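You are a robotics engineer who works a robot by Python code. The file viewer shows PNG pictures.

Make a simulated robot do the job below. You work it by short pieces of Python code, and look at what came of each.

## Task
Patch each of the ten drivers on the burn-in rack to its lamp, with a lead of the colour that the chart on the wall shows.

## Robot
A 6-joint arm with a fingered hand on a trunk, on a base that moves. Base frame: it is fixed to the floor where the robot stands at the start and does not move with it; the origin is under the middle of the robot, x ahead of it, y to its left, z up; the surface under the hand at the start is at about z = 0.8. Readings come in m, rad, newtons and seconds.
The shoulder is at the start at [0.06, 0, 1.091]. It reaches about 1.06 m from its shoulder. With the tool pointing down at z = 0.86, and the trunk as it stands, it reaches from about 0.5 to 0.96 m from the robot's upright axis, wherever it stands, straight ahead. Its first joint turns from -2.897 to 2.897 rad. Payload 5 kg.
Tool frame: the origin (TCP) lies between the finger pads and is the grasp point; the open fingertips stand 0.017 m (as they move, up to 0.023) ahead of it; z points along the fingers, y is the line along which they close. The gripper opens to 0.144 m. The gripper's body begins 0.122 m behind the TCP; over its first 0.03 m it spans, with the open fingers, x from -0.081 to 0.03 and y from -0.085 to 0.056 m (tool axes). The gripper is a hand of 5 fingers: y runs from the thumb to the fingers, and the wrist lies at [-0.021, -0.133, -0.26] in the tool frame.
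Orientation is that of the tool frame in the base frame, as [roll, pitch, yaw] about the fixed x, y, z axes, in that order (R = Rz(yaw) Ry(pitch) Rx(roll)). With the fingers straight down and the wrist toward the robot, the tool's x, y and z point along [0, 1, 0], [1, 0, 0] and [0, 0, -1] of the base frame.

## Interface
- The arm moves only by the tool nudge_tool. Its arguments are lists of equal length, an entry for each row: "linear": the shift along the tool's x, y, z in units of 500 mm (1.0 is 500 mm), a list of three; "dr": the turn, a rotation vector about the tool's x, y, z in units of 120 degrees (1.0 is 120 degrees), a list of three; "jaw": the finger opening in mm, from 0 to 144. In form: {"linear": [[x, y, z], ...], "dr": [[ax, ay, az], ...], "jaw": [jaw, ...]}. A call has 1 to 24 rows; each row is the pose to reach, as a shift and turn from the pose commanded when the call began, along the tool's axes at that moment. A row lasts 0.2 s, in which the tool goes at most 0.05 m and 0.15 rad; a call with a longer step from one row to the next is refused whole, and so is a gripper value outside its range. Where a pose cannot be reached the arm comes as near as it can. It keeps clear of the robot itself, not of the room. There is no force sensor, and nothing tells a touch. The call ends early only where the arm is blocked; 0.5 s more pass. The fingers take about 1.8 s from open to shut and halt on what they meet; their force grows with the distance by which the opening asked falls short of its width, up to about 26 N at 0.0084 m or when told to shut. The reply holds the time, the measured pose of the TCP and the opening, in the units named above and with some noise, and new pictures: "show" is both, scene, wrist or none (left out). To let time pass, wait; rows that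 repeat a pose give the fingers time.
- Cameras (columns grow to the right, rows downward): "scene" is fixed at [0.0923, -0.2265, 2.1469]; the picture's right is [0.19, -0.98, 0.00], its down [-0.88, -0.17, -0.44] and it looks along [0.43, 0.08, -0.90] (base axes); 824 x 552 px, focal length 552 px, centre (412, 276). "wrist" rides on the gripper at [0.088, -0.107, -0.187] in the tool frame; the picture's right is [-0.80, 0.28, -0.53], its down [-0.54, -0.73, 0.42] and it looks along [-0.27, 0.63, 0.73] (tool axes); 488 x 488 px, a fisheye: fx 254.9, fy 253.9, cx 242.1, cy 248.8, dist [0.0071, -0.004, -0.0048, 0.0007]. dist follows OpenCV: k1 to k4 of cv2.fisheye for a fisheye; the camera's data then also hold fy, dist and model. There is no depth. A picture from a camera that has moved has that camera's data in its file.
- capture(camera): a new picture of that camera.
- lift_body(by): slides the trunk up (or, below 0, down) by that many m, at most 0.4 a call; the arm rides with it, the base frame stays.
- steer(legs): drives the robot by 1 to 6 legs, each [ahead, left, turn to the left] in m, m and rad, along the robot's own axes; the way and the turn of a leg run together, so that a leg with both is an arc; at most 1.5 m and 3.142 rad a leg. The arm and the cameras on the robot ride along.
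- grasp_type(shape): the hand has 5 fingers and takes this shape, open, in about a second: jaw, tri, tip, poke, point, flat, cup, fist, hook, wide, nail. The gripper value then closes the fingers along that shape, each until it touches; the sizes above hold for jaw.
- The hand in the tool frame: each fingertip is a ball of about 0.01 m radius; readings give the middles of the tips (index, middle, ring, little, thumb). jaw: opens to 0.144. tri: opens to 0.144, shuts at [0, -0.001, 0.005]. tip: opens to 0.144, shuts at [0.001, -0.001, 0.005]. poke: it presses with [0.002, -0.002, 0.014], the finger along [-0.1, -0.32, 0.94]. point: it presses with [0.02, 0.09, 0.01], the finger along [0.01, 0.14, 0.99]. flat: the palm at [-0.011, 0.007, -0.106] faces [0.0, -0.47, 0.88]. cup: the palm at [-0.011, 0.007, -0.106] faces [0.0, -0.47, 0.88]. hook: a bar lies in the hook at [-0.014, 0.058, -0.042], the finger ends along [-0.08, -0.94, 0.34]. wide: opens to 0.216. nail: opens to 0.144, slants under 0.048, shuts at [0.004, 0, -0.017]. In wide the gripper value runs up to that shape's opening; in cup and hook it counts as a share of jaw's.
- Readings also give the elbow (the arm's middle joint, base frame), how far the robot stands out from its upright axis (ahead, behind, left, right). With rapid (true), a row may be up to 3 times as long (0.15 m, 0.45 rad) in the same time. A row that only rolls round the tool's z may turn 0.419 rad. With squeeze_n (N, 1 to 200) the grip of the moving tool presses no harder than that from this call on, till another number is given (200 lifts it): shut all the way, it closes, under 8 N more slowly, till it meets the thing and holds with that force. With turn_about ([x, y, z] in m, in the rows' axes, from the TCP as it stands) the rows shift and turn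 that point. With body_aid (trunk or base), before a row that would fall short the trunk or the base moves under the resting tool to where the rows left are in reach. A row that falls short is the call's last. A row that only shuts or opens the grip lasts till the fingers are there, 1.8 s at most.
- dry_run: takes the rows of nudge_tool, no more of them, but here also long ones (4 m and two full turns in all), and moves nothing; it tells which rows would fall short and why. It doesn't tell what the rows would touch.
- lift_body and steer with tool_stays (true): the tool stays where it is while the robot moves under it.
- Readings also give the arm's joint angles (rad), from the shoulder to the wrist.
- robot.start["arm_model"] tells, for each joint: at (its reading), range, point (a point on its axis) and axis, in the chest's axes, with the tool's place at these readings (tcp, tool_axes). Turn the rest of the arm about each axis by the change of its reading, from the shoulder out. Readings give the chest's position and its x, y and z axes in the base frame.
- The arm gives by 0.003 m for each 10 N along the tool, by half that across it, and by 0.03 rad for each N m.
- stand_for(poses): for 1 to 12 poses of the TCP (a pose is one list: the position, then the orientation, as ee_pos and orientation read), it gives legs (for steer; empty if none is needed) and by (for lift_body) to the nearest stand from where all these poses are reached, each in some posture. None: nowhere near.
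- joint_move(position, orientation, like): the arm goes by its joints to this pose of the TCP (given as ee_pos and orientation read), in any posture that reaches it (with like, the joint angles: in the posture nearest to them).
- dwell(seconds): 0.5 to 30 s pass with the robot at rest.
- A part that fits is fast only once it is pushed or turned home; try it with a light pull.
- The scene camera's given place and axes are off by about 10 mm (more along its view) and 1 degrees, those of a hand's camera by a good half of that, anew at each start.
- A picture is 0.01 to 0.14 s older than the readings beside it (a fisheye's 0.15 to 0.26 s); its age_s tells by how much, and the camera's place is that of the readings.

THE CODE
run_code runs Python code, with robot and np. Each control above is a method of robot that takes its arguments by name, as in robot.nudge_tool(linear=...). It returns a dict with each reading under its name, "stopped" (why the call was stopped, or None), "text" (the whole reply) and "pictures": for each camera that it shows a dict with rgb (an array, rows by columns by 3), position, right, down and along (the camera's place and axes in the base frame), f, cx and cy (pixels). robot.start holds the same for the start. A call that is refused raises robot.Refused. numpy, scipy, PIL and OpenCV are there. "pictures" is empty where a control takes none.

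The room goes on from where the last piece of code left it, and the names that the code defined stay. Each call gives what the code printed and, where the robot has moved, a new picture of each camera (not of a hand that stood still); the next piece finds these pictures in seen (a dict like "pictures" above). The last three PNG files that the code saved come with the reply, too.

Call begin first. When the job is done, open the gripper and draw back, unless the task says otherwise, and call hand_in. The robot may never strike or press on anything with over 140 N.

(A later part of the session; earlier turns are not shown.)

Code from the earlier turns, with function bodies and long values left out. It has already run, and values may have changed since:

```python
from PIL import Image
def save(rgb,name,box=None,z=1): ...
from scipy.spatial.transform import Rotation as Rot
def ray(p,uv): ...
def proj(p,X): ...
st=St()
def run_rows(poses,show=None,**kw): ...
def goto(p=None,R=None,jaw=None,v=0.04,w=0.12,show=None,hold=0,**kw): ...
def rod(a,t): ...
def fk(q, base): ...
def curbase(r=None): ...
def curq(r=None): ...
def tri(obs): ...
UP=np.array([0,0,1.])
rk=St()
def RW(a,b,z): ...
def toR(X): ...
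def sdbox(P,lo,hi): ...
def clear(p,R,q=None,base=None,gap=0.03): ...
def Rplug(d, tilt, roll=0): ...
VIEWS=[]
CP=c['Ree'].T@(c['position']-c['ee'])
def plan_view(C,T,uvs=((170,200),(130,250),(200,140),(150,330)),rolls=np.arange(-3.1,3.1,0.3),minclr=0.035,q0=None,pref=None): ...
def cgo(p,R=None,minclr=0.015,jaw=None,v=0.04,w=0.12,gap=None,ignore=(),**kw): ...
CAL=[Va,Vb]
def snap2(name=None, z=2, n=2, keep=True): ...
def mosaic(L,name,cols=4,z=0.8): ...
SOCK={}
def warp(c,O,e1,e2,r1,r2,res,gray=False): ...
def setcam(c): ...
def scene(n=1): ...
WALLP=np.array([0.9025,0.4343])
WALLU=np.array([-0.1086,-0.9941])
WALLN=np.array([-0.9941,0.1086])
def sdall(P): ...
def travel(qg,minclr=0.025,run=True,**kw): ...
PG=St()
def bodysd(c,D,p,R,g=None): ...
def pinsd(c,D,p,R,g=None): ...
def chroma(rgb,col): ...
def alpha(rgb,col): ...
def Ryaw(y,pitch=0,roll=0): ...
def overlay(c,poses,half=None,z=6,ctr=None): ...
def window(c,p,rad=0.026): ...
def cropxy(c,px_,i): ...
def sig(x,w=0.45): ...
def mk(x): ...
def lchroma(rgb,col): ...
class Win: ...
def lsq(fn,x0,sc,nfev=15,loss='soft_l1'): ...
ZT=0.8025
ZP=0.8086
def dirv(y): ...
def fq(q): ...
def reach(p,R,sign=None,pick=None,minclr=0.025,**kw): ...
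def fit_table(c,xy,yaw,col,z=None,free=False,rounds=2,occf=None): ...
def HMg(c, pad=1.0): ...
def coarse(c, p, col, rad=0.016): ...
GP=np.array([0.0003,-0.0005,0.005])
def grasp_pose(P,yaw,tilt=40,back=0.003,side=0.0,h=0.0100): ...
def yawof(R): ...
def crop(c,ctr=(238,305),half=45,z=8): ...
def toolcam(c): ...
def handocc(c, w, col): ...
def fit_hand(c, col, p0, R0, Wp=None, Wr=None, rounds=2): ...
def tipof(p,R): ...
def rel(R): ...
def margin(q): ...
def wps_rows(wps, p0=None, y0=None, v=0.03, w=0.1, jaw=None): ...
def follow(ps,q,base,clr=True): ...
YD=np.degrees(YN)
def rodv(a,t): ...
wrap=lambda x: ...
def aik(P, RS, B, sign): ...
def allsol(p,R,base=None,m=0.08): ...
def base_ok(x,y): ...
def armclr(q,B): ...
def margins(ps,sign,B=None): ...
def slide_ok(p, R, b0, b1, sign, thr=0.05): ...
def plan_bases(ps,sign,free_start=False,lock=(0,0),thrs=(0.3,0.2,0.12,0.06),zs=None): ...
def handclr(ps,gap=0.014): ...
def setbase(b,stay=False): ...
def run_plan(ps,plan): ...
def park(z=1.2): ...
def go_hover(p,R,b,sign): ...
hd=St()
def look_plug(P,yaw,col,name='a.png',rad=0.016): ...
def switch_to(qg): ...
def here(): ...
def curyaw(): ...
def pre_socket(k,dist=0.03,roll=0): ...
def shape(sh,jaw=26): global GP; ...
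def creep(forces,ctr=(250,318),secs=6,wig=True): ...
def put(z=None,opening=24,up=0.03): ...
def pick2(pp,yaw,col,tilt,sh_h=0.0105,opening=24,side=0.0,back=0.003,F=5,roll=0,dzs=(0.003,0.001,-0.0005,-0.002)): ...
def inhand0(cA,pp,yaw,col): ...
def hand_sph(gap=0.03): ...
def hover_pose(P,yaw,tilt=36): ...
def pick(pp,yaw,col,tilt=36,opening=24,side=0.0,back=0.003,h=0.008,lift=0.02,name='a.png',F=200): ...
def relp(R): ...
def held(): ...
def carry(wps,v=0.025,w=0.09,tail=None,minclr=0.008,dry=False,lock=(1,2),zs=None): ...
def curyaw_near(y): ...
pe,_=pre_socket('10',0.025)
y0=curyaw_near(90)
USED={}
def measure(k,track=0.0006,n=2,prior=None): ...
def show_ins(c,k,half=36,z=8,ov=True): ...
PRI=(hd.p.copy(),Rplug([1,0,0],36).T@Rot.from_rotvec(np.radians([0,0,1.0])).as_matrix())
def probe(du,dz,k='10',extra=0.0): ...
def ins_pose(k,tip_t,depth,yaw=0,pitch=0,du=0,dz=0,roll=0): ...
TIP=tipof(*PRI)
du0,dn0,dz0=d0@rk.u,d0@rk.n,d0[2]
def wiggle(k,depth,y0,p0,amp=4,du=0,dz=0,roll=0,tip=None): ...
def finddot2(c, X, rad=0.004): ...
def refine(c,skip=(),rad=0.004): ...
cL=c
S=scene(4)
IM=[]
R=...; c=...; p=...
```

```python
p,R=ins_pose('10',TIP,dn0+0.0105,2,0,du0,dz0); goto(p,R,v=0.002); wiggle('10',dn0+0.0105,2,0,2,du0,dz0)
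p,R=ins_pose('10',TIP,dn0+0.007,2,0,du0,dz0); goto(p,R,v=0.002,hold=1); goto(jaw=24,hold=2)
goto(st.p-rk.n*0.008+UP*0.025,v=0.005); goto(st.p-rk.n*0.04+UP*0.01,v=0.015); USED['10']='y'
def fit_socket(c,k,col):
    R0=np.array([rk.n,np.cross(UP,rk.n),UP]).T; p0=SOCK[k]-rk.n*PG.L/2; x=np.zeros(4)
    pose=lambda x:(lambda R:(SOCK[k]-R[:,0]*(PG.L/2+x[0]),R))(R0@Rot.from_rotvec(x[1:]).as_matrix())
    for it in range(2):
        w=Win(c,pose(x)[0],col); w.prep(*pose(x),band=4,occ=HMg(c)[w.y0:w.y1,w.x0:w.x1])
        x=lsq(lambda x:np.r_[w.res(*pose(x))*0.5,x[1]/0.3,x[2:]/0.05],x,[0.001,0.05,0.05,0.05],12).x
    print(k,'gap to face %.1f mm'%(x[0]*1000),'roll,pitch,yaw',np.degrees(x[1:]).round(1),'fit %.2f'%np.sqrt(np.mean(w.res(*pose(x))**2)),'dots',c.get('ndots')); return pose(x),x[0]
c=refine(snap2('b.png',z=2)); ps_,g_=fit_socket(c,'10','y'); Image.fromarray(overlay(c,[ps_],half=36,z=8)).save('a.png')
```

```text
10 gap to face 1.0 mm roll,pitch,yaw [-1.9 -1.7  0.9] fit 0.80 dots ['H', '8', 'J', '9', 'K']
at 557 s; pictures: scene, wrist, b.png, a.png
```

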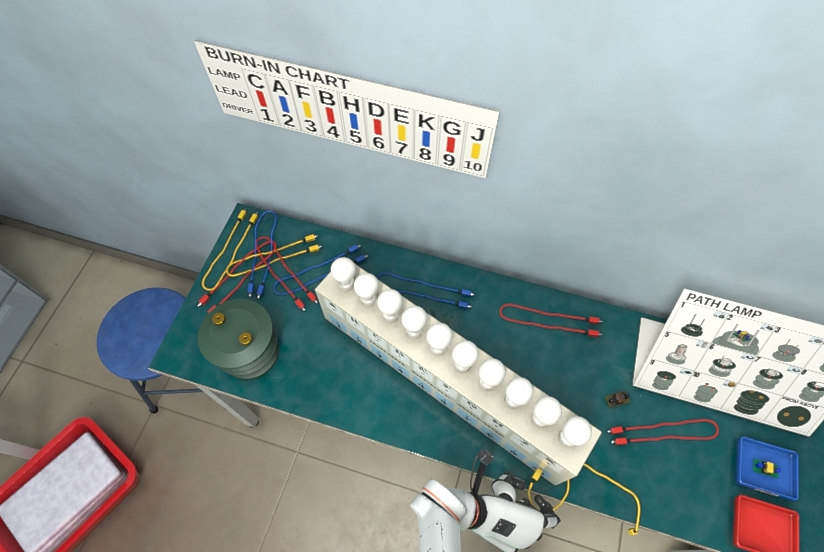

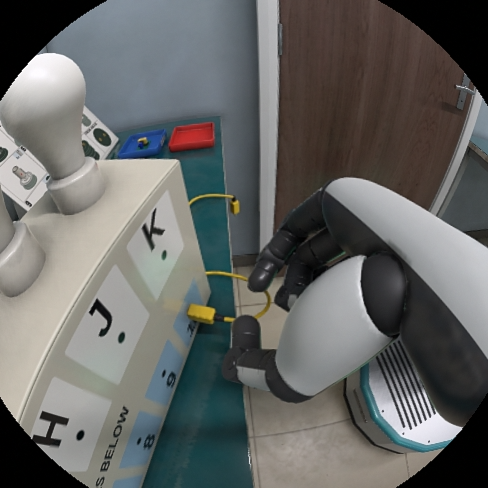

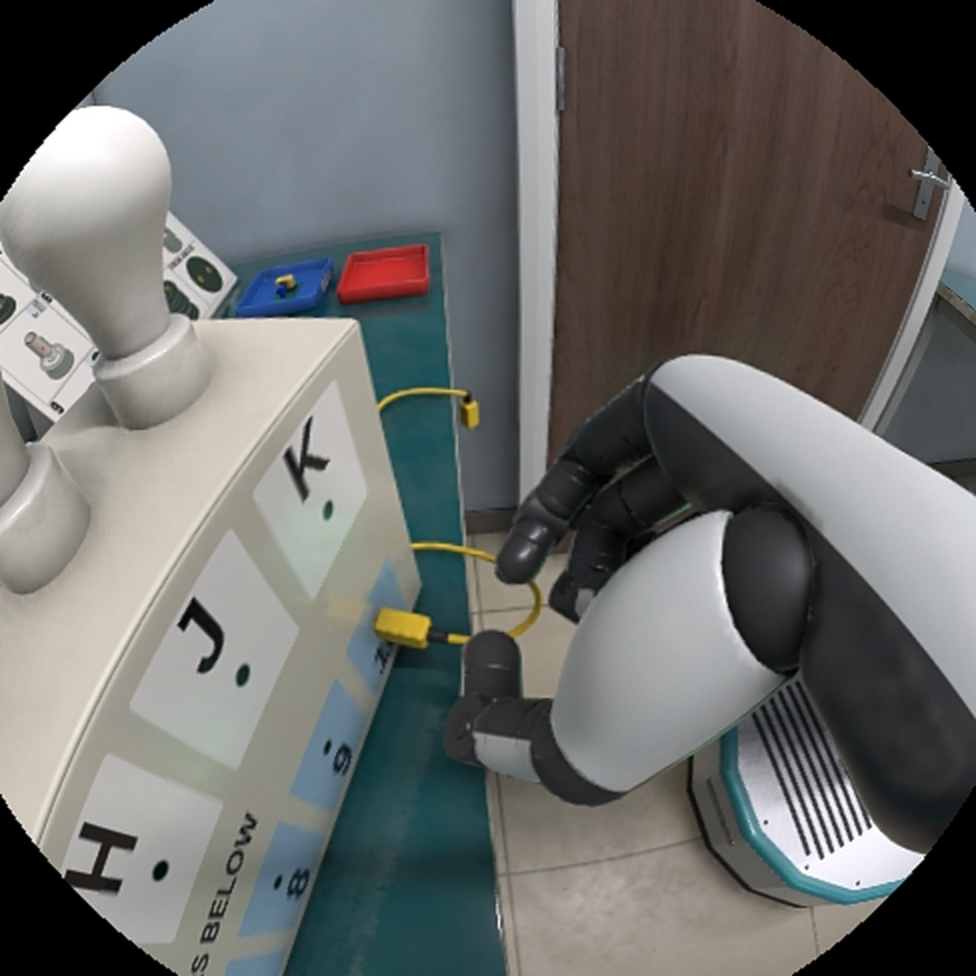

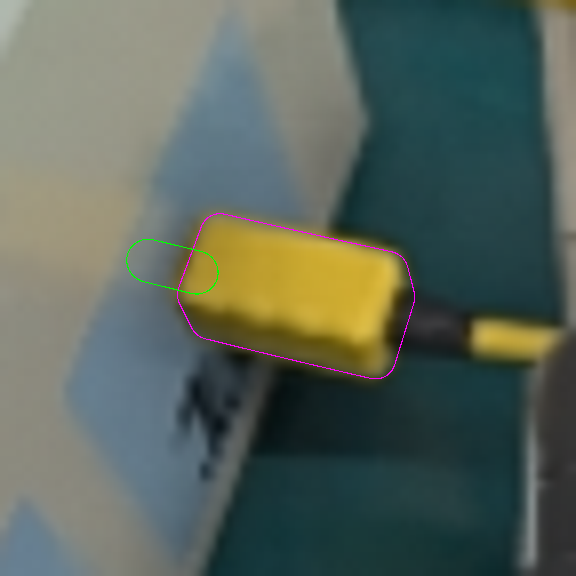

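```python
cgo(st.p-rk.n*0.06+UP*0.05); c=snap2(); S=scene(3)
X,e=tri([(VIEWS[-2],(235,206)),(S,(633,532.5))]); print(X,e); HX=X
for C in (RW(0.06,-0.004,0.87),RW(0.06,-0.004,0.90),RW(0.03,-0.006,0.93),RW(0.08,-0.004,0.85)):
    o=plan_view(C,SOCK['10']-rk.n*0.005,uvs=((110,200),(80,250),(150,120),(100,330),(170,200),(250,80)),minclr=0.02); print(toR(C),[(round(x[0],2),round(x[1],1),x[2]) for x in o[:3]])
def Rhang(yaw,tilt=36): return Rplug(dirv(np.radians(yaw)),tilt-90)
for yw_ in (140,174,205):
    R=Rhang(yw_); p=HX+dirv(np.radians(yw_))*0.04+UP*0.035-R@GP
    for b in ([-0.4,-0.35,0,1.09],[-0.45,-0.55,0,1.09]):
        print(yw_,b,[fq(q) for q in allsol(p,R,np.array(b))],min(clear(p,R).items(),key=lambda t:t[1]))
```

```text
[ 0.2243 -0.7191  0.7756] [array([0.5, 0. ]), array([ 0.1, -0.4])]
[ 0.06  -0.004  0.87 ] [(np.float64(3.68), np.float64(2.9), (250, 80)), (np.float64(3.85), np.float64(2.6), (250, 80)), (np.float64(3.87), np.float64(-3.1), (150, 120))]
[ 0.06  -0.004  0.9  ] [(np.float64(3.96), np.float64(2.9), (250, 80)), (np.float64(4.08), np.float64(-3.1), (150, 120)), (np.float64(4.17), np.float64(2.6), (250, 80))]
[ 0.03  -0.006  0.93 ] []
[ 0.08  -0.004  0.85 ] [(np.float64(3.64), np.float64(-3.1), (150, 120)), (np.float64(3.88), np.float64(-2.8), (110, 200)), (np.float64(4.06), np.float64(-3.1), (170, 200))]
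140 [-0.4, -0.35, 0, 1.09] ['[0.81 0.69 2.05 1.78 1.00 2.11]', '[0.81 0.69 2.05 -0.83 -1.00 -0.49]'] ('table', 0.028)
140 [-0.45, -0.55, 0, 1.09] ['[0.34 0.61 2.26 2.41 0.98 1.86]', '[0.34 0.61 2.26 -0.21 -0.98 -0.76]'] ('table', 0.028)
174 [-0.4, -0.35, 0, 1.09] ['[0.97 0.91 1.59 0.82 1.43 2.27]', '[0.97 0.91 1.59 -1.50 -1.43 -0.05]'] ('table', 0.056)
174 [-0.45, -0.55, 0, 1.09] ['[0.63 0.72 1.99 1.29 1.18 2.15]', '[0.63 0.72 1.99 -1.20 -1.18 -0.34]'] ('table', 0.056)
205 [-0.4, -0.35, 0, 1.09] ['[0.95 1.27 0.86 0.12 2.14 2.06]', '[0.95 1.27 0.86 -1.55 -2.13 0.39]'] ('table', 0.033)
205 [-0.45, -0.55, 0, 1.09] ['[0.68 0.96 1.48 0.54 1.65 2.16]', '[0.68 0.96 1.48 -1.61 -1.65 0.02]'] ('table', 0.033)
at 559 s; pictures: scene, wrist
```

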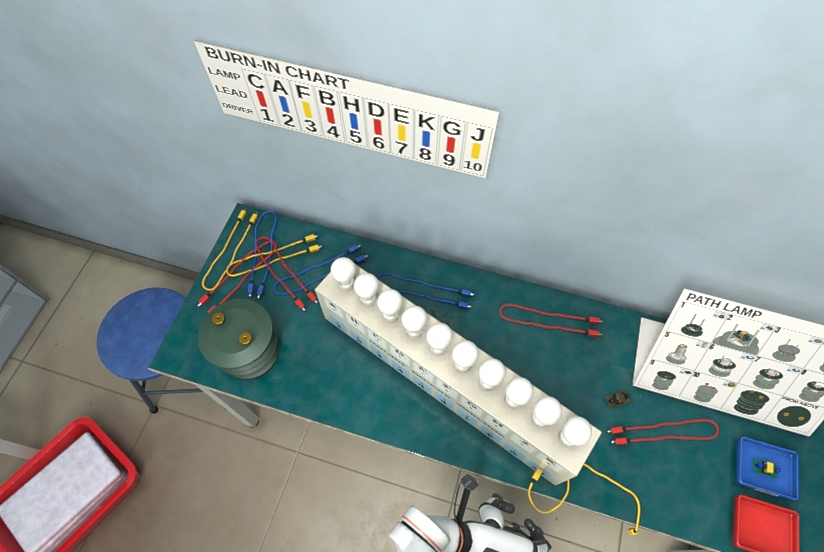

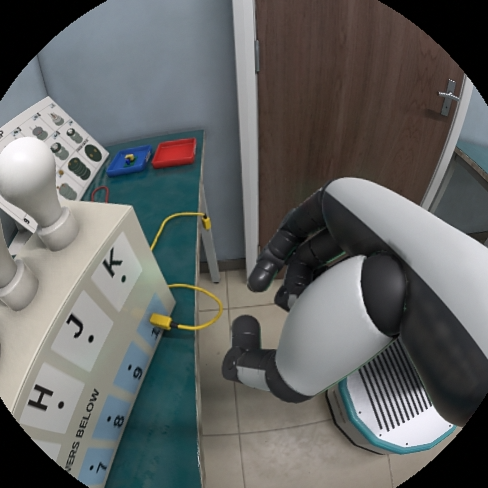

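```python
_sd0=sdall; CORDS=[False]
def sdall(P):
    d=_sd0(P)
    if CORDS[0] and USED:
        Q=toR(P); m=np.full(len(P),9.)
        for k in USED:
            a,_,z=toR(SOCK[k]); m=np.minimum(m,sdbox(Q,[a-0.03,-0.10,0.79],[a+0.03,0,z+0.008]))
        d['cords']=m
    return d
_travel=travel
def travel(qg,**kw):
    CORDS[0]=True
    try: return _travel(qg,**kw)
    finally: CORDS[0]=False
CORDS[0]=True; o=plan_view(RW(0.085,-0.003,0.85),SOCK['10']-rk.n*0.005,uvs=((110,200),(150,120),(170,200),(250,80),(100,330)),minclr=0.012); CORDS[0]=False
print([(round(x[0],2),round(x[1],1),x[2],fk(x[3],curbase())[0]) for x in o[:6]])
```

```text
[(np.float64(3.64), np.float64(-3.1), (150, 120), array([ 0.2568, -0.444 ,  0.9967])), (np.float64(3.88), np.float64(-2.8), (110, 200), array([ 0.262 , -0.4214,  0.9664])), (np.float64(3.93), np.float64(-2.2), (100, 330), array([ 0.2566, -0.4039,  0.9328])), (np.float64(4.13), np.float64(-3.1), (110, 200), array([ 0.2327, -0.4081,  0.9411])), (np.float64(4.2), np.float64(-2.5), (100, 330), array([ 0.2367, -0.395 ,  0.9054])), (np.float64(4.44), np.float64(-2.8), (100, 330), array([ 0.2249, -0.3901,  0.8728]))]
at 559 s; pictures: none, as the robot has not moved
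```

```python
travel(o[0][3],minclr=0.02); c=snap2(n=3); print(toR(c['position']))
x,y=proj(c,SOCK['10']); save(c['rgb'],'a.png',(int(x-60),int(y-60),int(x+60),int(y+60)),7); print(fit_socket(c,'10','y')[1])
```

```text
[ 0.0853 -0.0039  0.8497]
10 gap to face -0.1 mm roll,pitch,yaw [ 6.6 -2.5 -5.9] fit 1.86 dots None
-7.656254170049113e-05
at 569 s; pictures: scene, wrist, a.png
```

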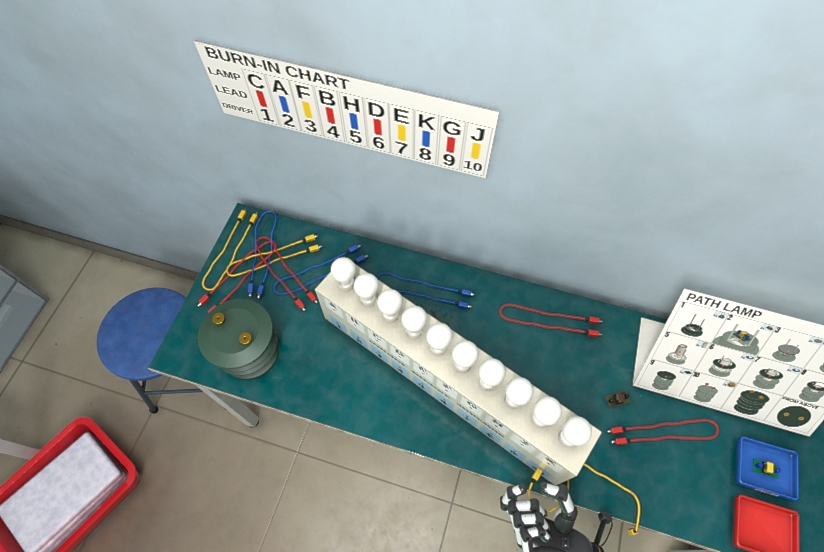

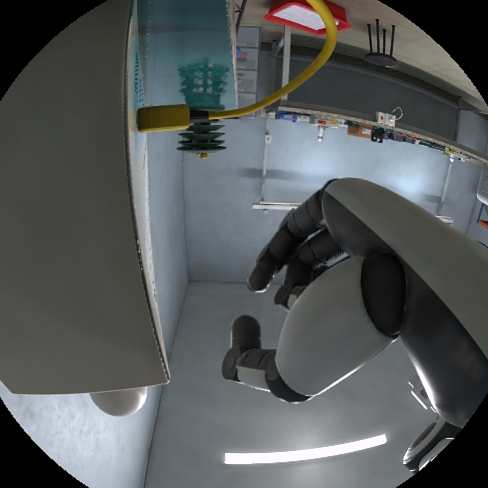

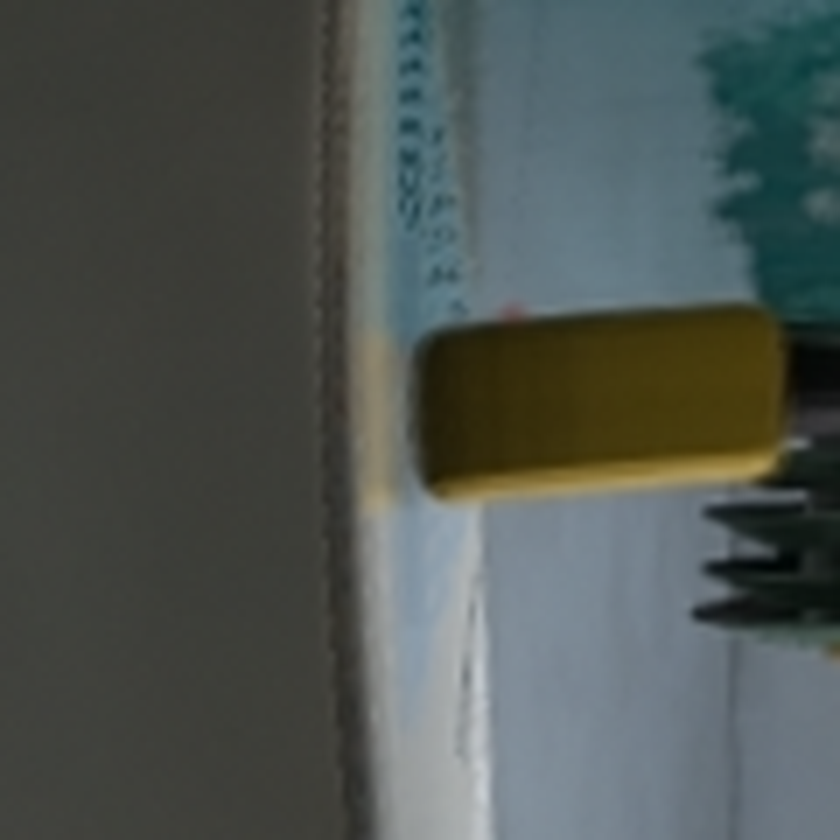

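```python
HVs=[]
for yw_ in (140,195,174):
    R=Rhang(yw_); p=HX+dirv(np.radians(yw_))*0.035+UP*0.045-R@GP
    reach(p,R,-1); HVs.append(snap2())
ims=[]
for c in HVs:
    x,y=proj(c,HX); ims.append(crop(c,(int(x),int(y)),half=45,z=6))
mosaic(ims,'a.png',cols=3,z=1)
```

```text
at 582 s; pictures: scene, wrist, a.png
```

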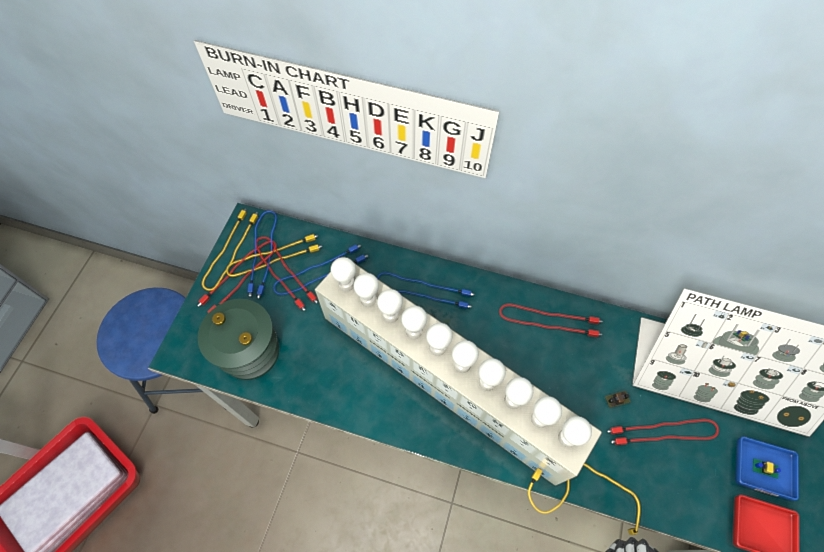

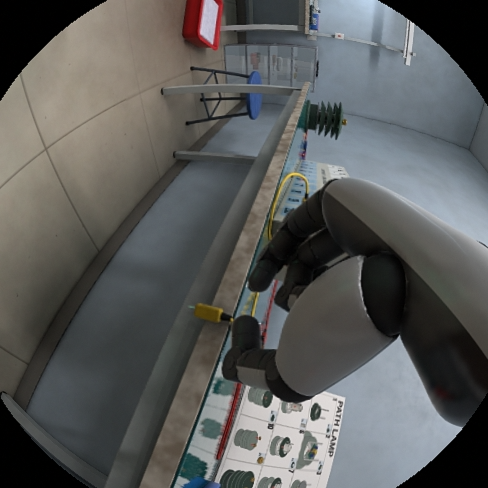

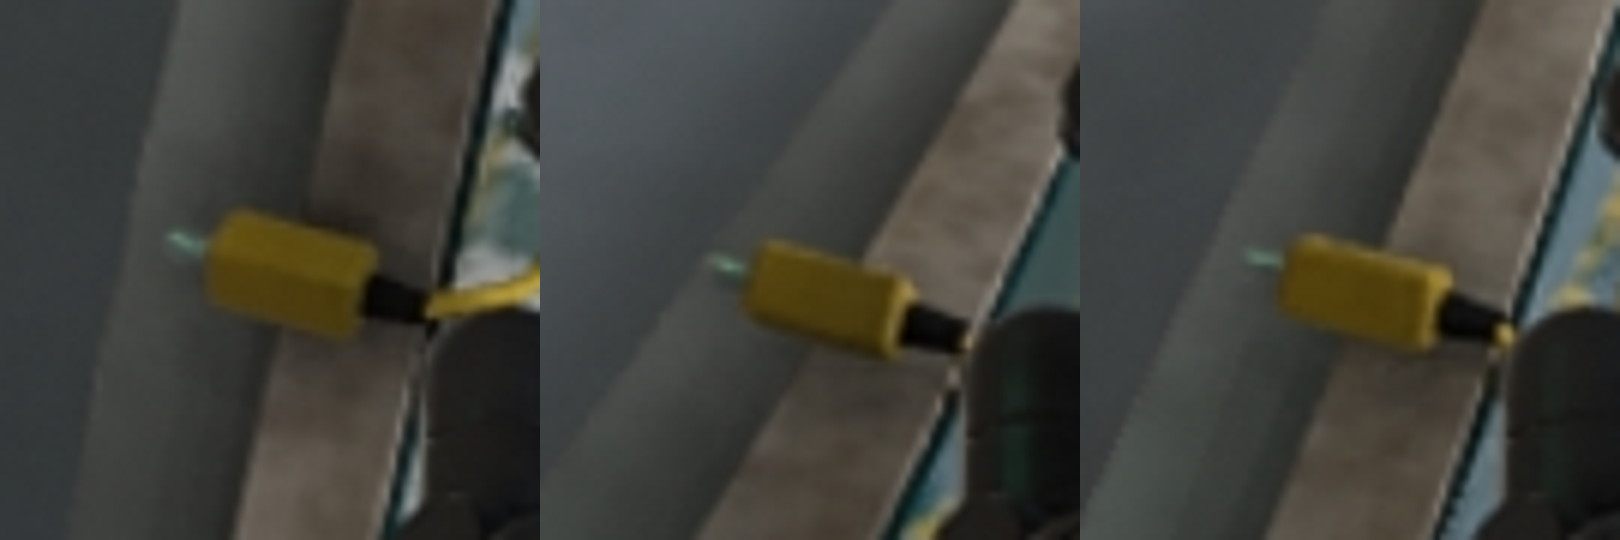

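```python
def fit_free(Vs,p0,R0,col,rolls=(0,)):
    best=None
    for rl in rolls:
        Rr=R0@rod([1,0,0],np.radians(rl)); x=np.zeros(6+3*len(Vs)); pose=lambda x:(p0+x[:3],Rr@Rot.from_rotvec(x[3:6]).as_matrix())
        for it in range(2):
            Ws=[Win(c,pose(x)[0],col,0.028) for c in Vs]
            for j,(w,c) in enumerate(zip(Ws,Vs)): w.prep(pose(x)[0]+x[6+3*j:9+3*j],pose(x)[1],band=6 if it==0 else 3.5,occ=HMg(c)[w.y0:w.y1,w.x0:w.x1])
            fn=lambda x:np.r_[np.concatenate([w.res(pose(x)[0]+x[6+3*j:9+3*j],pose(x)[1])*0.5 for j,w in enumerate(Ws)]),x[6:]/0.0005]
            r_=lsq(fn,x,[0.001]*3+[0.05]*3+[0.001]*(3*len(Vs)),10); x=r_.x
        e=np.sqrt(np.mean(r_.fun**2))*2
        if best is None or e<best[0]: best=(e,*pose(x),x[6:].reshape(-1,3))
    return best
R0=Rhang(174)@Rplug([1,0,0],36).T
e,pf,Rf,dv=fit_free(HVs,HX,R0,'y',rolls=(0,30,-30)); print(e,pf,Rf,dv,'from edge',(pf[:2]-WALLP)@WALLN-0.527)
mosaic([overlay(c,[(pf+d,Rf)],half=36,z=6) for c,d in zip(HVs,dv)],'a.png',cols=3,z=1)
```

```text
0.8124967231529148 [ 0.2291 -0.7191  0.7771] [[-0.0216 -0.8652 -0.501 ]
 [-0.0027 -0.5011  0.8654]
 [-0.9998  0.0201  0.0085]] [[-0.0008 -0.0002  0.    ]
 [-0.     -0.0002  0.0008]
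 [ 0.0019  0.0005 -0.0011]] from edge 0.017156524901047132
at 582 s; pictures: a.png
```

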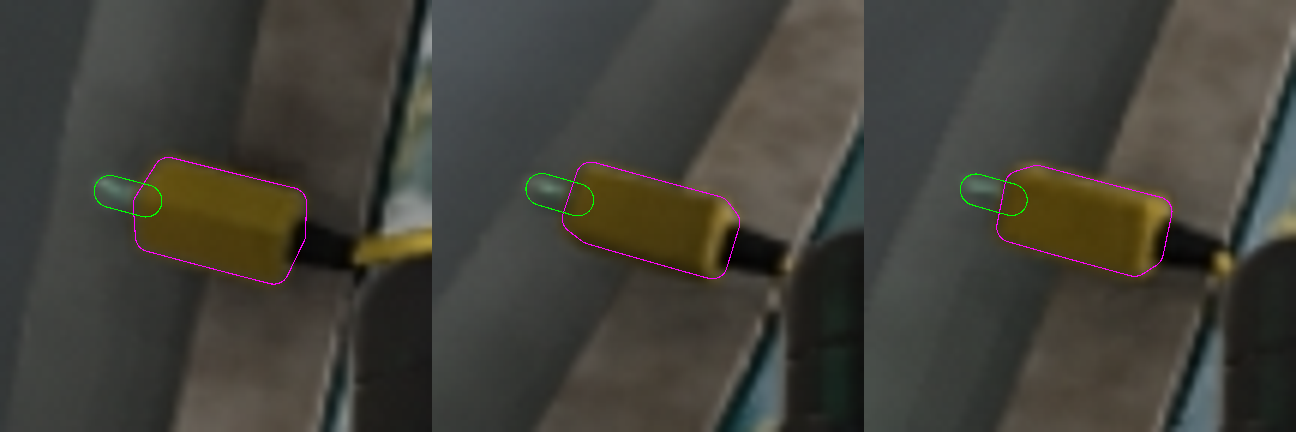

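```python
c=VIEWS[-5]; print(c['ee'],toR(c['position']))
O=np.array([*(WALLP+WALLN*0.527),ZT]); eu=np.array([*WALLU,0]); en=np.array([*WALLN,0]); ims=[]
for c in (VIEWS[-5],VIEWS[-6],CAL[3],CAL[1]):
    im,A,B,uv=warp(c,O,eu,en,(0.5,1.4),(-0.03,0.03),0.0006); im[50,::4]=(255,0,255); im[[33,67],::10]=(255,255,0); ims.append(im)
Image.fromarray(np.vstack(ims)).save('a.png'); print((pf[:2]-O[:2])@WALLU)
```

```text
[ 0.2063 -0.4392  0.92  ] [-0.1447 -0.1465  1.1138]
1.2197649546890295
at 582 s; pictures: a.png
```

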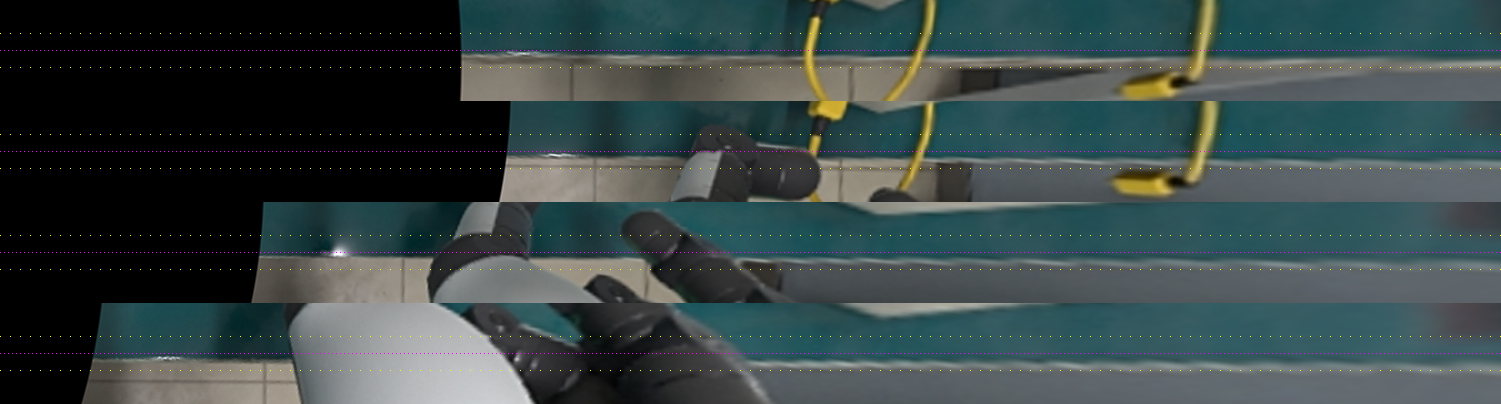

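```python
TD=0.533
def _sd0(P,_old=_sd0):
    d=_old(P); T=np.stack([(P[:,:2]-WALLP)@WALLN,(P[:,:2]-WALLP)@WALLU,P[:,2]],1)
    d['table']=np.minimum(sdbox(T,[0,0,0.777],[TD,2,ZT]),sdbox(T,[0,0,0.72],[TD-0.025,2,0.78])); return d
hd.tilt=42; hd.col='y'
Rp=Rhang(185)@Rplug([1,0,0],36).T; R=Rp@Rplug([1,0,0],42); p=pf+dv[2]*0.6+Rp@np.array([-0.004,0,0.003])-R@GP
print(clear(p,R,gap=0.022))
goto(p+Rp[:,2]*0.025,R,jaw=23,v=0.02,hold=1); c=snap2(n=1); IM=[crop(c,(245,310),half=40,z=6)]
goto(p+Rp[:,2]*0.004,v=0.007); goto(p,v=0.003,hold=1); print(st.err); c=snap2(n=1); IM.append(crop(c,(245,310),half=40,z=6))
r=goto(jaw=0,hold=1,squeeze_n=5); c=snap2(n=1); IM.append(crop(c,(245,310),half=40,z=6)); print(c['gap'],c['tips'][[0,4]])
mosaic(IM,'a.png',cols=3,z=1)
```

```text
{'table': 0.002, 'rack': 0.152, 'lamps': 0.181, 'plamp': 0.864, 'wall': 0.118, 'sheet': 0.309}
[-0.0045 -0.0004 -0.0002]
0.0072 [[ 0.0044  0.0117 -0.0153]
 [ 0.0054 -0.0185 -0.0184]]
at 589 s; pictures: scene, wrist, a.png
```

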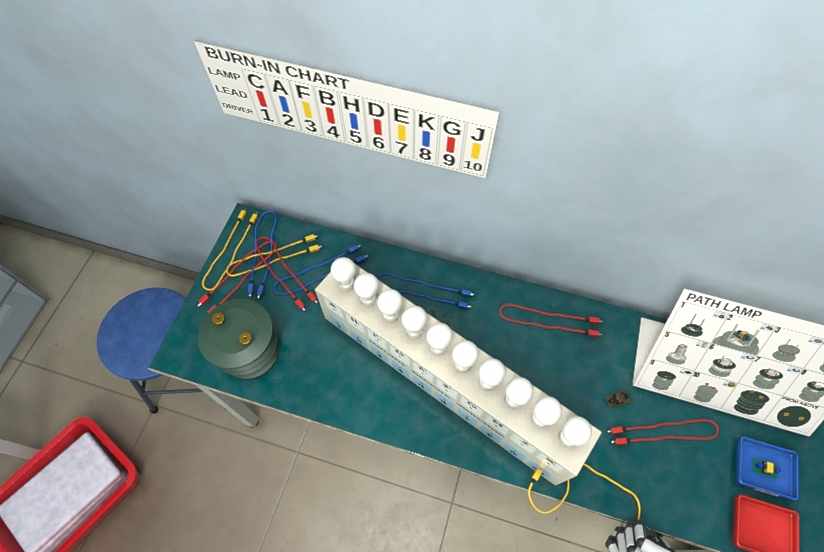

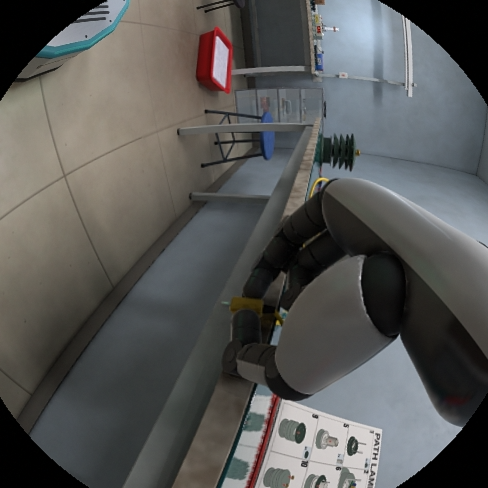

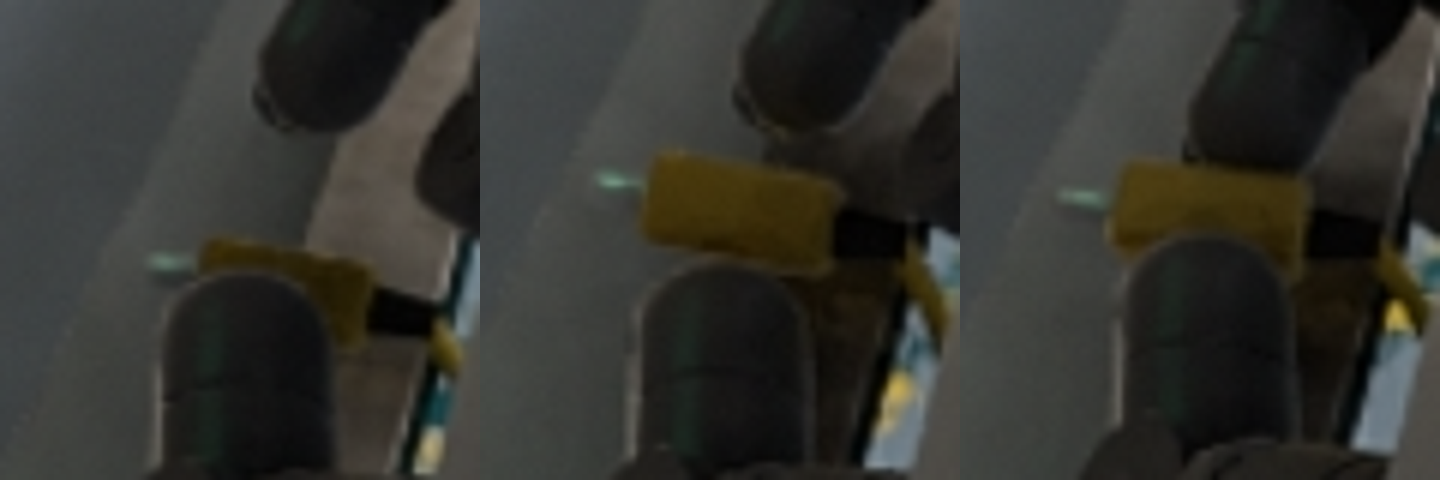

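```python
cA=c; goto(st.p+Rp[:,2]*0.012,v=0.004,hold=1); goto(jaw=0,hold=2,squeeze_n=10); held()
def wp_now(yaw,tilt): return (st.p.copy(),yaw,tilt,0)
def run_wps(wps,v=0.025,w=0.09,tail=None,minclr=0.008,lock=(1,2),zs=None,tmin=-0.003):
    ps=wps_rows([tuple(x)+(0,)*(4-len(x)) for x in wps],v=v,w=w); ext=[(t,ps[-1][1],0) for t in (tail or [])]
    pl=plan_bases(ps+ext,np.sign(curq()[5]),lock=(lock[0],lock[1]+len(ext)),zs=zs); hc=handclr(ps); print('plan',pl and (pl[:2],pl[3]),len(ps),hc)
    if pl is None or min(v_ for k,v_ in hc.items() if k!='table')<minclr or hc['table']<tmin: raise RuntimeError('no safe plan')
    i=0
    for k,b in pl[3]+[(len(ps)-1,None)]:
        while i<k+1:
            j=min(k+1,i+12); run_rows(ps[i:j]); i=j
            if st.jaw==0: held()
        if b is not None: setbase(b,True)
run_wps([wp_now(185,-48),(st.p+[0,0,0.05],185,-48),([0.24,-0.70,0.87],160,0),([0.29,-0.68,0.85],120,42)])
c=snap2()
p0=np.array([0.0033,-0.0025,-0.017])+Rplug([1,0,0],42).T@np.array([0.004,0,-0.004]); R0=Rplug([1,0,0],42).T
hd.p,hd.R,e=fit_hand(c,'y',p0,R0,np.diag([1/0.003,1/0.0007,1/0.003]),np.array([1/0.1,1/0.1,1/0.1])); print(hd.p,relp(hd.R),e,c['gap'],c['tips'][[0,4]],hd.R.T@(c['tips'][0]-hd.p),hd.R.T@(c['tips'][4]-hd.p))
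Image.fromarray(overlay(toolcam(c),[(hd.p,hd.R)],half=30,z=10)).save('a.png')
```

```text
plan ((1.17, 0.3), [(1, array([-0.3 , -0.4 ,  0.  ,  1.09]))]) 34 {'table': 0.015, 'rack': 0.092, 'lamps': 0.114, 'plamp': 0.826, 'wall': 0.094, 'sheet': 0.141}
  tool moved by [ 0.0004  0.0012 -0.0011] base [-0.2983 -0.4001  0.0005  1.0909]
[ 0.004  -0.0022 -0.0114] [-8.1  0.9  5.9] 1.56406561626361 0.0072 [[ 0.0056  0.0118 -0.0151]
 [ 0.0047 -0.0178 -0.0177]] [-0.0028 -0.0142  0.0018] [-0.0022  0.015   0.0073]
at 603 s; pictures: scene, wrist, a.png
```

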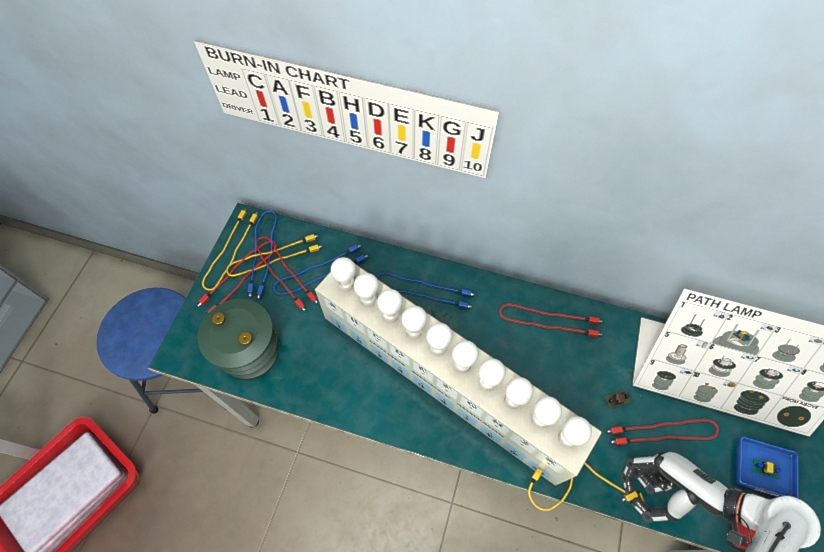

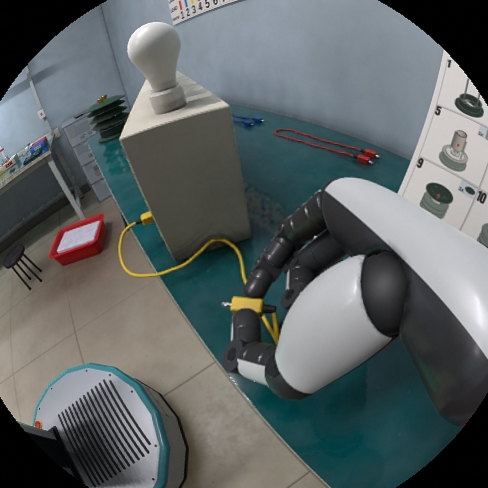

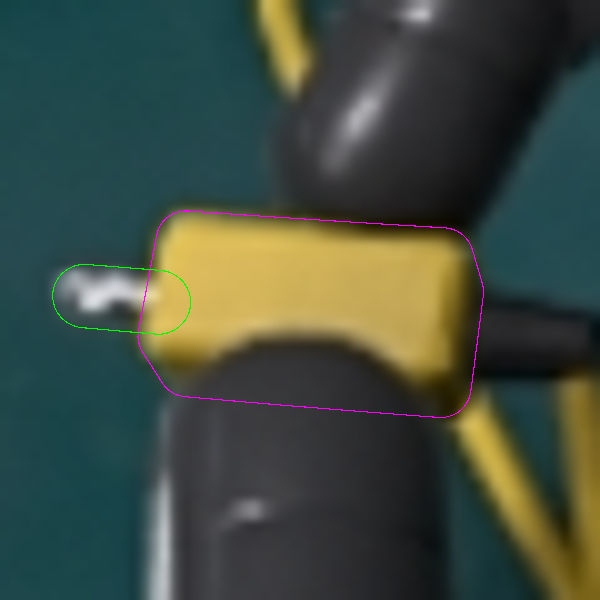

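```python
def lay(xy,yaw,via=None,tilt=None):
    # set the held plug on the table
    t=hd.tilt if tilt is None else tilt; R=Rplug(dirv(np.radians(yaw)),t); p=np.array([xy[0],xy[1],ZP+0.001])-R@hd.p
    wps=[wp_now(curyaw_near((via[0][1] if via else yaw)),hd.tilt)]+(via or [])+[(p+UP*0.015,yaw,t)]
    run_wps(wps,tail=[p],tmin=-0.006); goto(p,v=0.004,hold=1); goto(jaw=24,hold=1); goto(p+UP*0.03,v=0.008)
    return np.array(xy),np.radians(yaw)
def pick(pp,yaw,col,tilt=36,opening=24,side=0.0,back=0.0045,h=0.0085,lift=0.02,name='a.png',F=10):
    p,R=grasp_pose(pp,yaw,tilt,back,side,h); hd.col=col; hd.tilt=tilt; hd.pg=p.copy()
    cl=clear(p,R,gap=opening/1000); assert min(v for k,v in cl.items() if k!='table')>0.003,cl
    cgo(p+UP*0.022,R,jaw=opening,v=0.02,minclr=0.003,ignore=('table',)); goto(p+UP*0.005,v=0.008); goto(p,v=0.003,hold=1); e0=st.err.copy()
    if e0[2]>0.0015:
        goto(p-UP*min(0.003,e0[2]-0.0005),v=0.002,hold=1); e1=np.array(st.last['ee_pos'])-p; print('pressed on: height error',e0[2].round(4),'->',e1[2].round(4))
    r=goto(jaw=0,hold=1,squeeze_n=5); cA=snap2(n=1); e=cA['raw'][0]-st.p
    if e[2]>0.0015: cA['ee']=cA['raw'][0]-e/np.linalg.norm(e)*0.0005; setcam(cA)
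    ph,Rh=inhand0(cA,pp,yaw,col)
    goto(p+UP*0.006,v=0.003); goto(p+UP*lift,v=0.008); goto(jaw=0,hold=3,squeeze_n=F); c=snap2(); held()
    hd.p,hd.R,e2=fit_hand(c,col,ph,Rh,np.eye(3)/0.0006,np.array([1/0.05,1/0.02,1/0.1]))
    print('zerr %.4f'%e0[2],'gap',cA['gap'],c['gap'],'lifted',hd.p,relp(hd.R),'fit %.2f'%e2,'tip',tipof(hd.p,hd.R))
    hd.ims=hd.ims[:1]+[overlay(toolcam(cA),[(ph,Rh)],half=30,z=10),overlay(toolcam(c),[(hd.p,hd.R)],half=30,z=10)]
    if name: mosaic(hd.ims,name,cols=3,z=0.6)
P_,y_=lay((0.30,-0.70),130,via=[([0.32,-0.74,0.83],130,38)],tilt=36)
p,R=hover_pose(P_,y_); cgo(p,R,minclr=0.005); pp,yw,e=look_plug(P_,y_,'y')
```

```text
plan None 6 {'table': 0.016, 'rack': 0.095, 'lamps': 0.133, 'plamp': 0.844, 'wall': 0.051, 'sheet': 0.095}
Traceback (most recent call last):
  File "code72", line 22, in <module>
    P_,y_=lay((0.30,-0.70),130,via=[([0.32,-0.74,0.83],130,38)],tilt=36)
          ~~~^^^^^^^^^^^^^^^^^^^^^^^^^^^^^^^^^^^^^^^^^^^^^^^^^^^^^^^^^^^
  File "code72", line 6, in lay
    run_wps(wps,tail=[p],tmin=-0.006); goto(p,v=0.004,hold=1); goto(jaw=24,hold=1); goto(p+UP*0.03,v=0.008)
    ~~~~~~~^^^^^^^^^^^^^^^^^^^^^^^^^^
  File "code71", line 7, in run_wps
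    if pl is None or min(v_ for k,v_ in hc.items() if k!='table')<minclr or hc['table']<tmin: raise RuntimeError('no safe plan')
                                                                                              ^^^^^^^^^^^^^^^^^^^^^^^^^^^^^^^^^^
RuntimeError: no safe plan
at 603 s; pictures: none, as the robot has not moved
```

```python
run_wps.__defaults__=(0.025,0.09,None,0.008,(0,1),None,-0.003)
P_,y_=lay((0.30,-0.70),130,via=[([0.32,-0.74,0.83],130,38)],tilt=36)
p,R=hover_pose(P_,y_); cgo(p,R,minclr=0.005); pp,yw,e=look_plug(P_,y_,'y')
```

```text
plan ((1.12, 0.3), [(0, array([-0.25, -0.45,  0.  ,  1.09]))]) 6 {'table': 0.016, 'rack': 0.095, 'lamps': 0.133, 'plamp': 0.844, 'wall': 0.051, 'sheet': 0.095}
  tool moved by [-0.0004  0.0004  0.0012] base [-0.2495 -0.449   0.0005  1.091 ]
plug [ 0.31   -0.7169  0.8086] yaw 97.8 fit 0.54 moved [ 0.01   -0.0169]
at 612 s; pictures: scene, wrist, a.png
```

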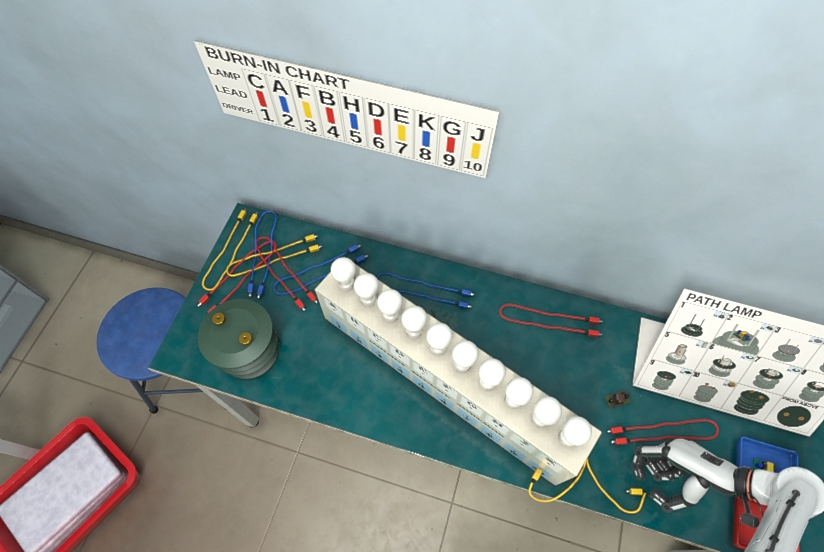

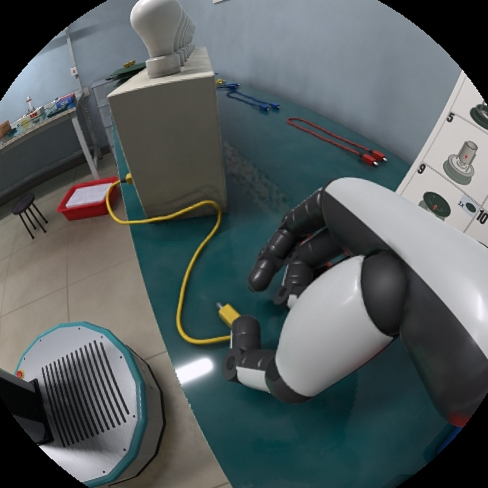

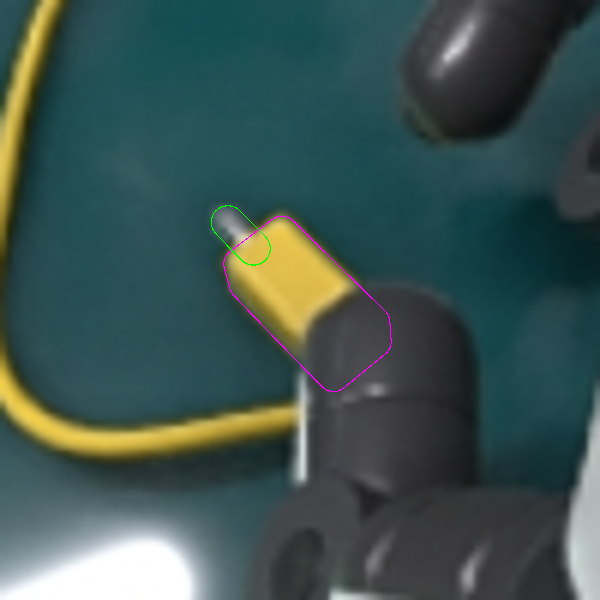

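```python
def relook(pp,yw,col,tilt=36):
    p,R=hover_pose(pp,yw,tilt); cgo(p,R,minclr=0.004,ignore=('table',)); return look_plug(pp,yw,col)
pp,yw,e=relook(pp,yw,'y'); assert e<1.0
pick(pp,yw,'y')
pe,_=pre_socket('J',0.025); y0=curyaw_near(90)
run_wps([wp_now(y0,36),(st.p+[0,0,0.06],y0,36),([0.25,-0.62,0.93],80,36),([0.22,-0.52,0.94],30,36),(pe-rk.n*0.02,YD,36),(pe,YD,36)],tail=[pe+rk.n*0.04])
```

```text
plug [ 0.3098 -0.7161  0.8086] yaw 98.1 fit 1.56 moved [-0.0002  0.0008]
Traceback (most recent call last):
  File "code74", line 4, in <module>
    pp,yw,e=relook(pp,yw,'y'); assert e<1.0
                                      ^^^^^
AssertionError
at 615 s; pictures: scene, wrist, a.png
```

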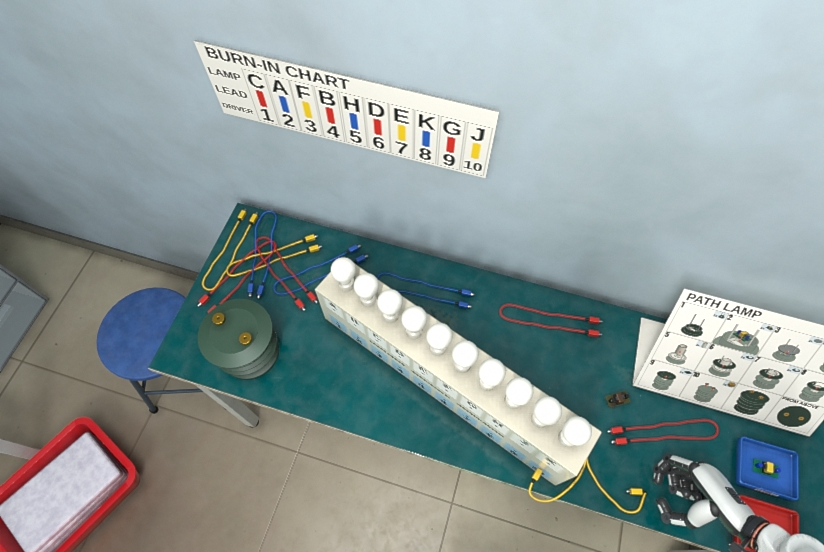

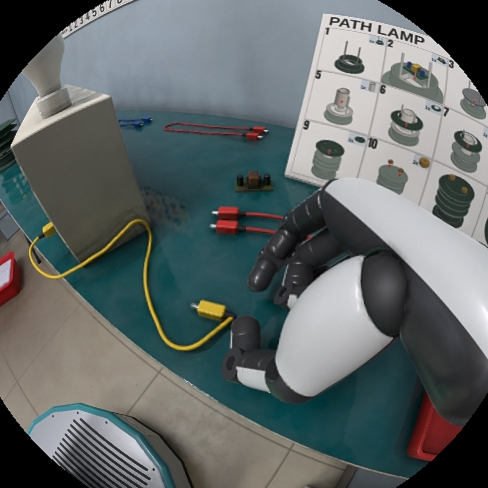

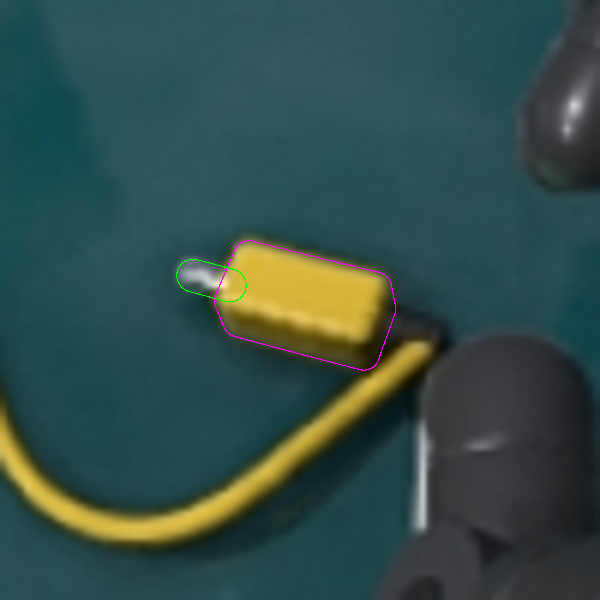

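```python
pick(pp,yw,'y',opening=21,side=0.002,back=-0.007,lift=0.015)
rel_=pp[:2]-dirv(yw)[:2]*0.024
def about(yaw,z,t=36): R=Rplug(dirv(np.radians(yaw)),t); return (np.array([*(rel_+dirv(np.radians(yaw))[:2]*0.024),z])-R@hd.p,yaw,t)
P_,y_=lay(rel_+dirv(np.radians(10))[:2]*0.03,10,via=[about(70,0.83),about(40,0.83),about(10,0.83)])
p,R=hover_pose(P_,y_); cgo(p,R,minclr=0.005); pp,yw,e=look_plug(P_,y_,'y','b.png')
```

```text
in hand [-0.0042 -0.0006 -0.019 ] [-1.  -0.1  1.8] fit 1.17 balls in plug axes [ 0.008 -0.015  0.002] [0.0073 0.0161 0.0034]
zerr 0.0012 gap 0.0102 0.0086 lifted [-0.0042 -0.0009 -0.0188] [-4.5 -0.2  3.1] fit 1.19 tip [ 0.0115 -0.002  -0.0074]
plan ((0.08, 0.3), []) 19 {'table': 0.015, 'rack': 0.072, 'lamps': 0.086, 'plamp': 0.79, 'wall': 0.117, 'sheet': 0.162}
plug [ 0.3398 -0.7293  0.8086] yaw 54.7 fit 1.51 moved [-0.0029  0.0053]
at 635 s; pictures: scene, wrist, a.png, b.png
```

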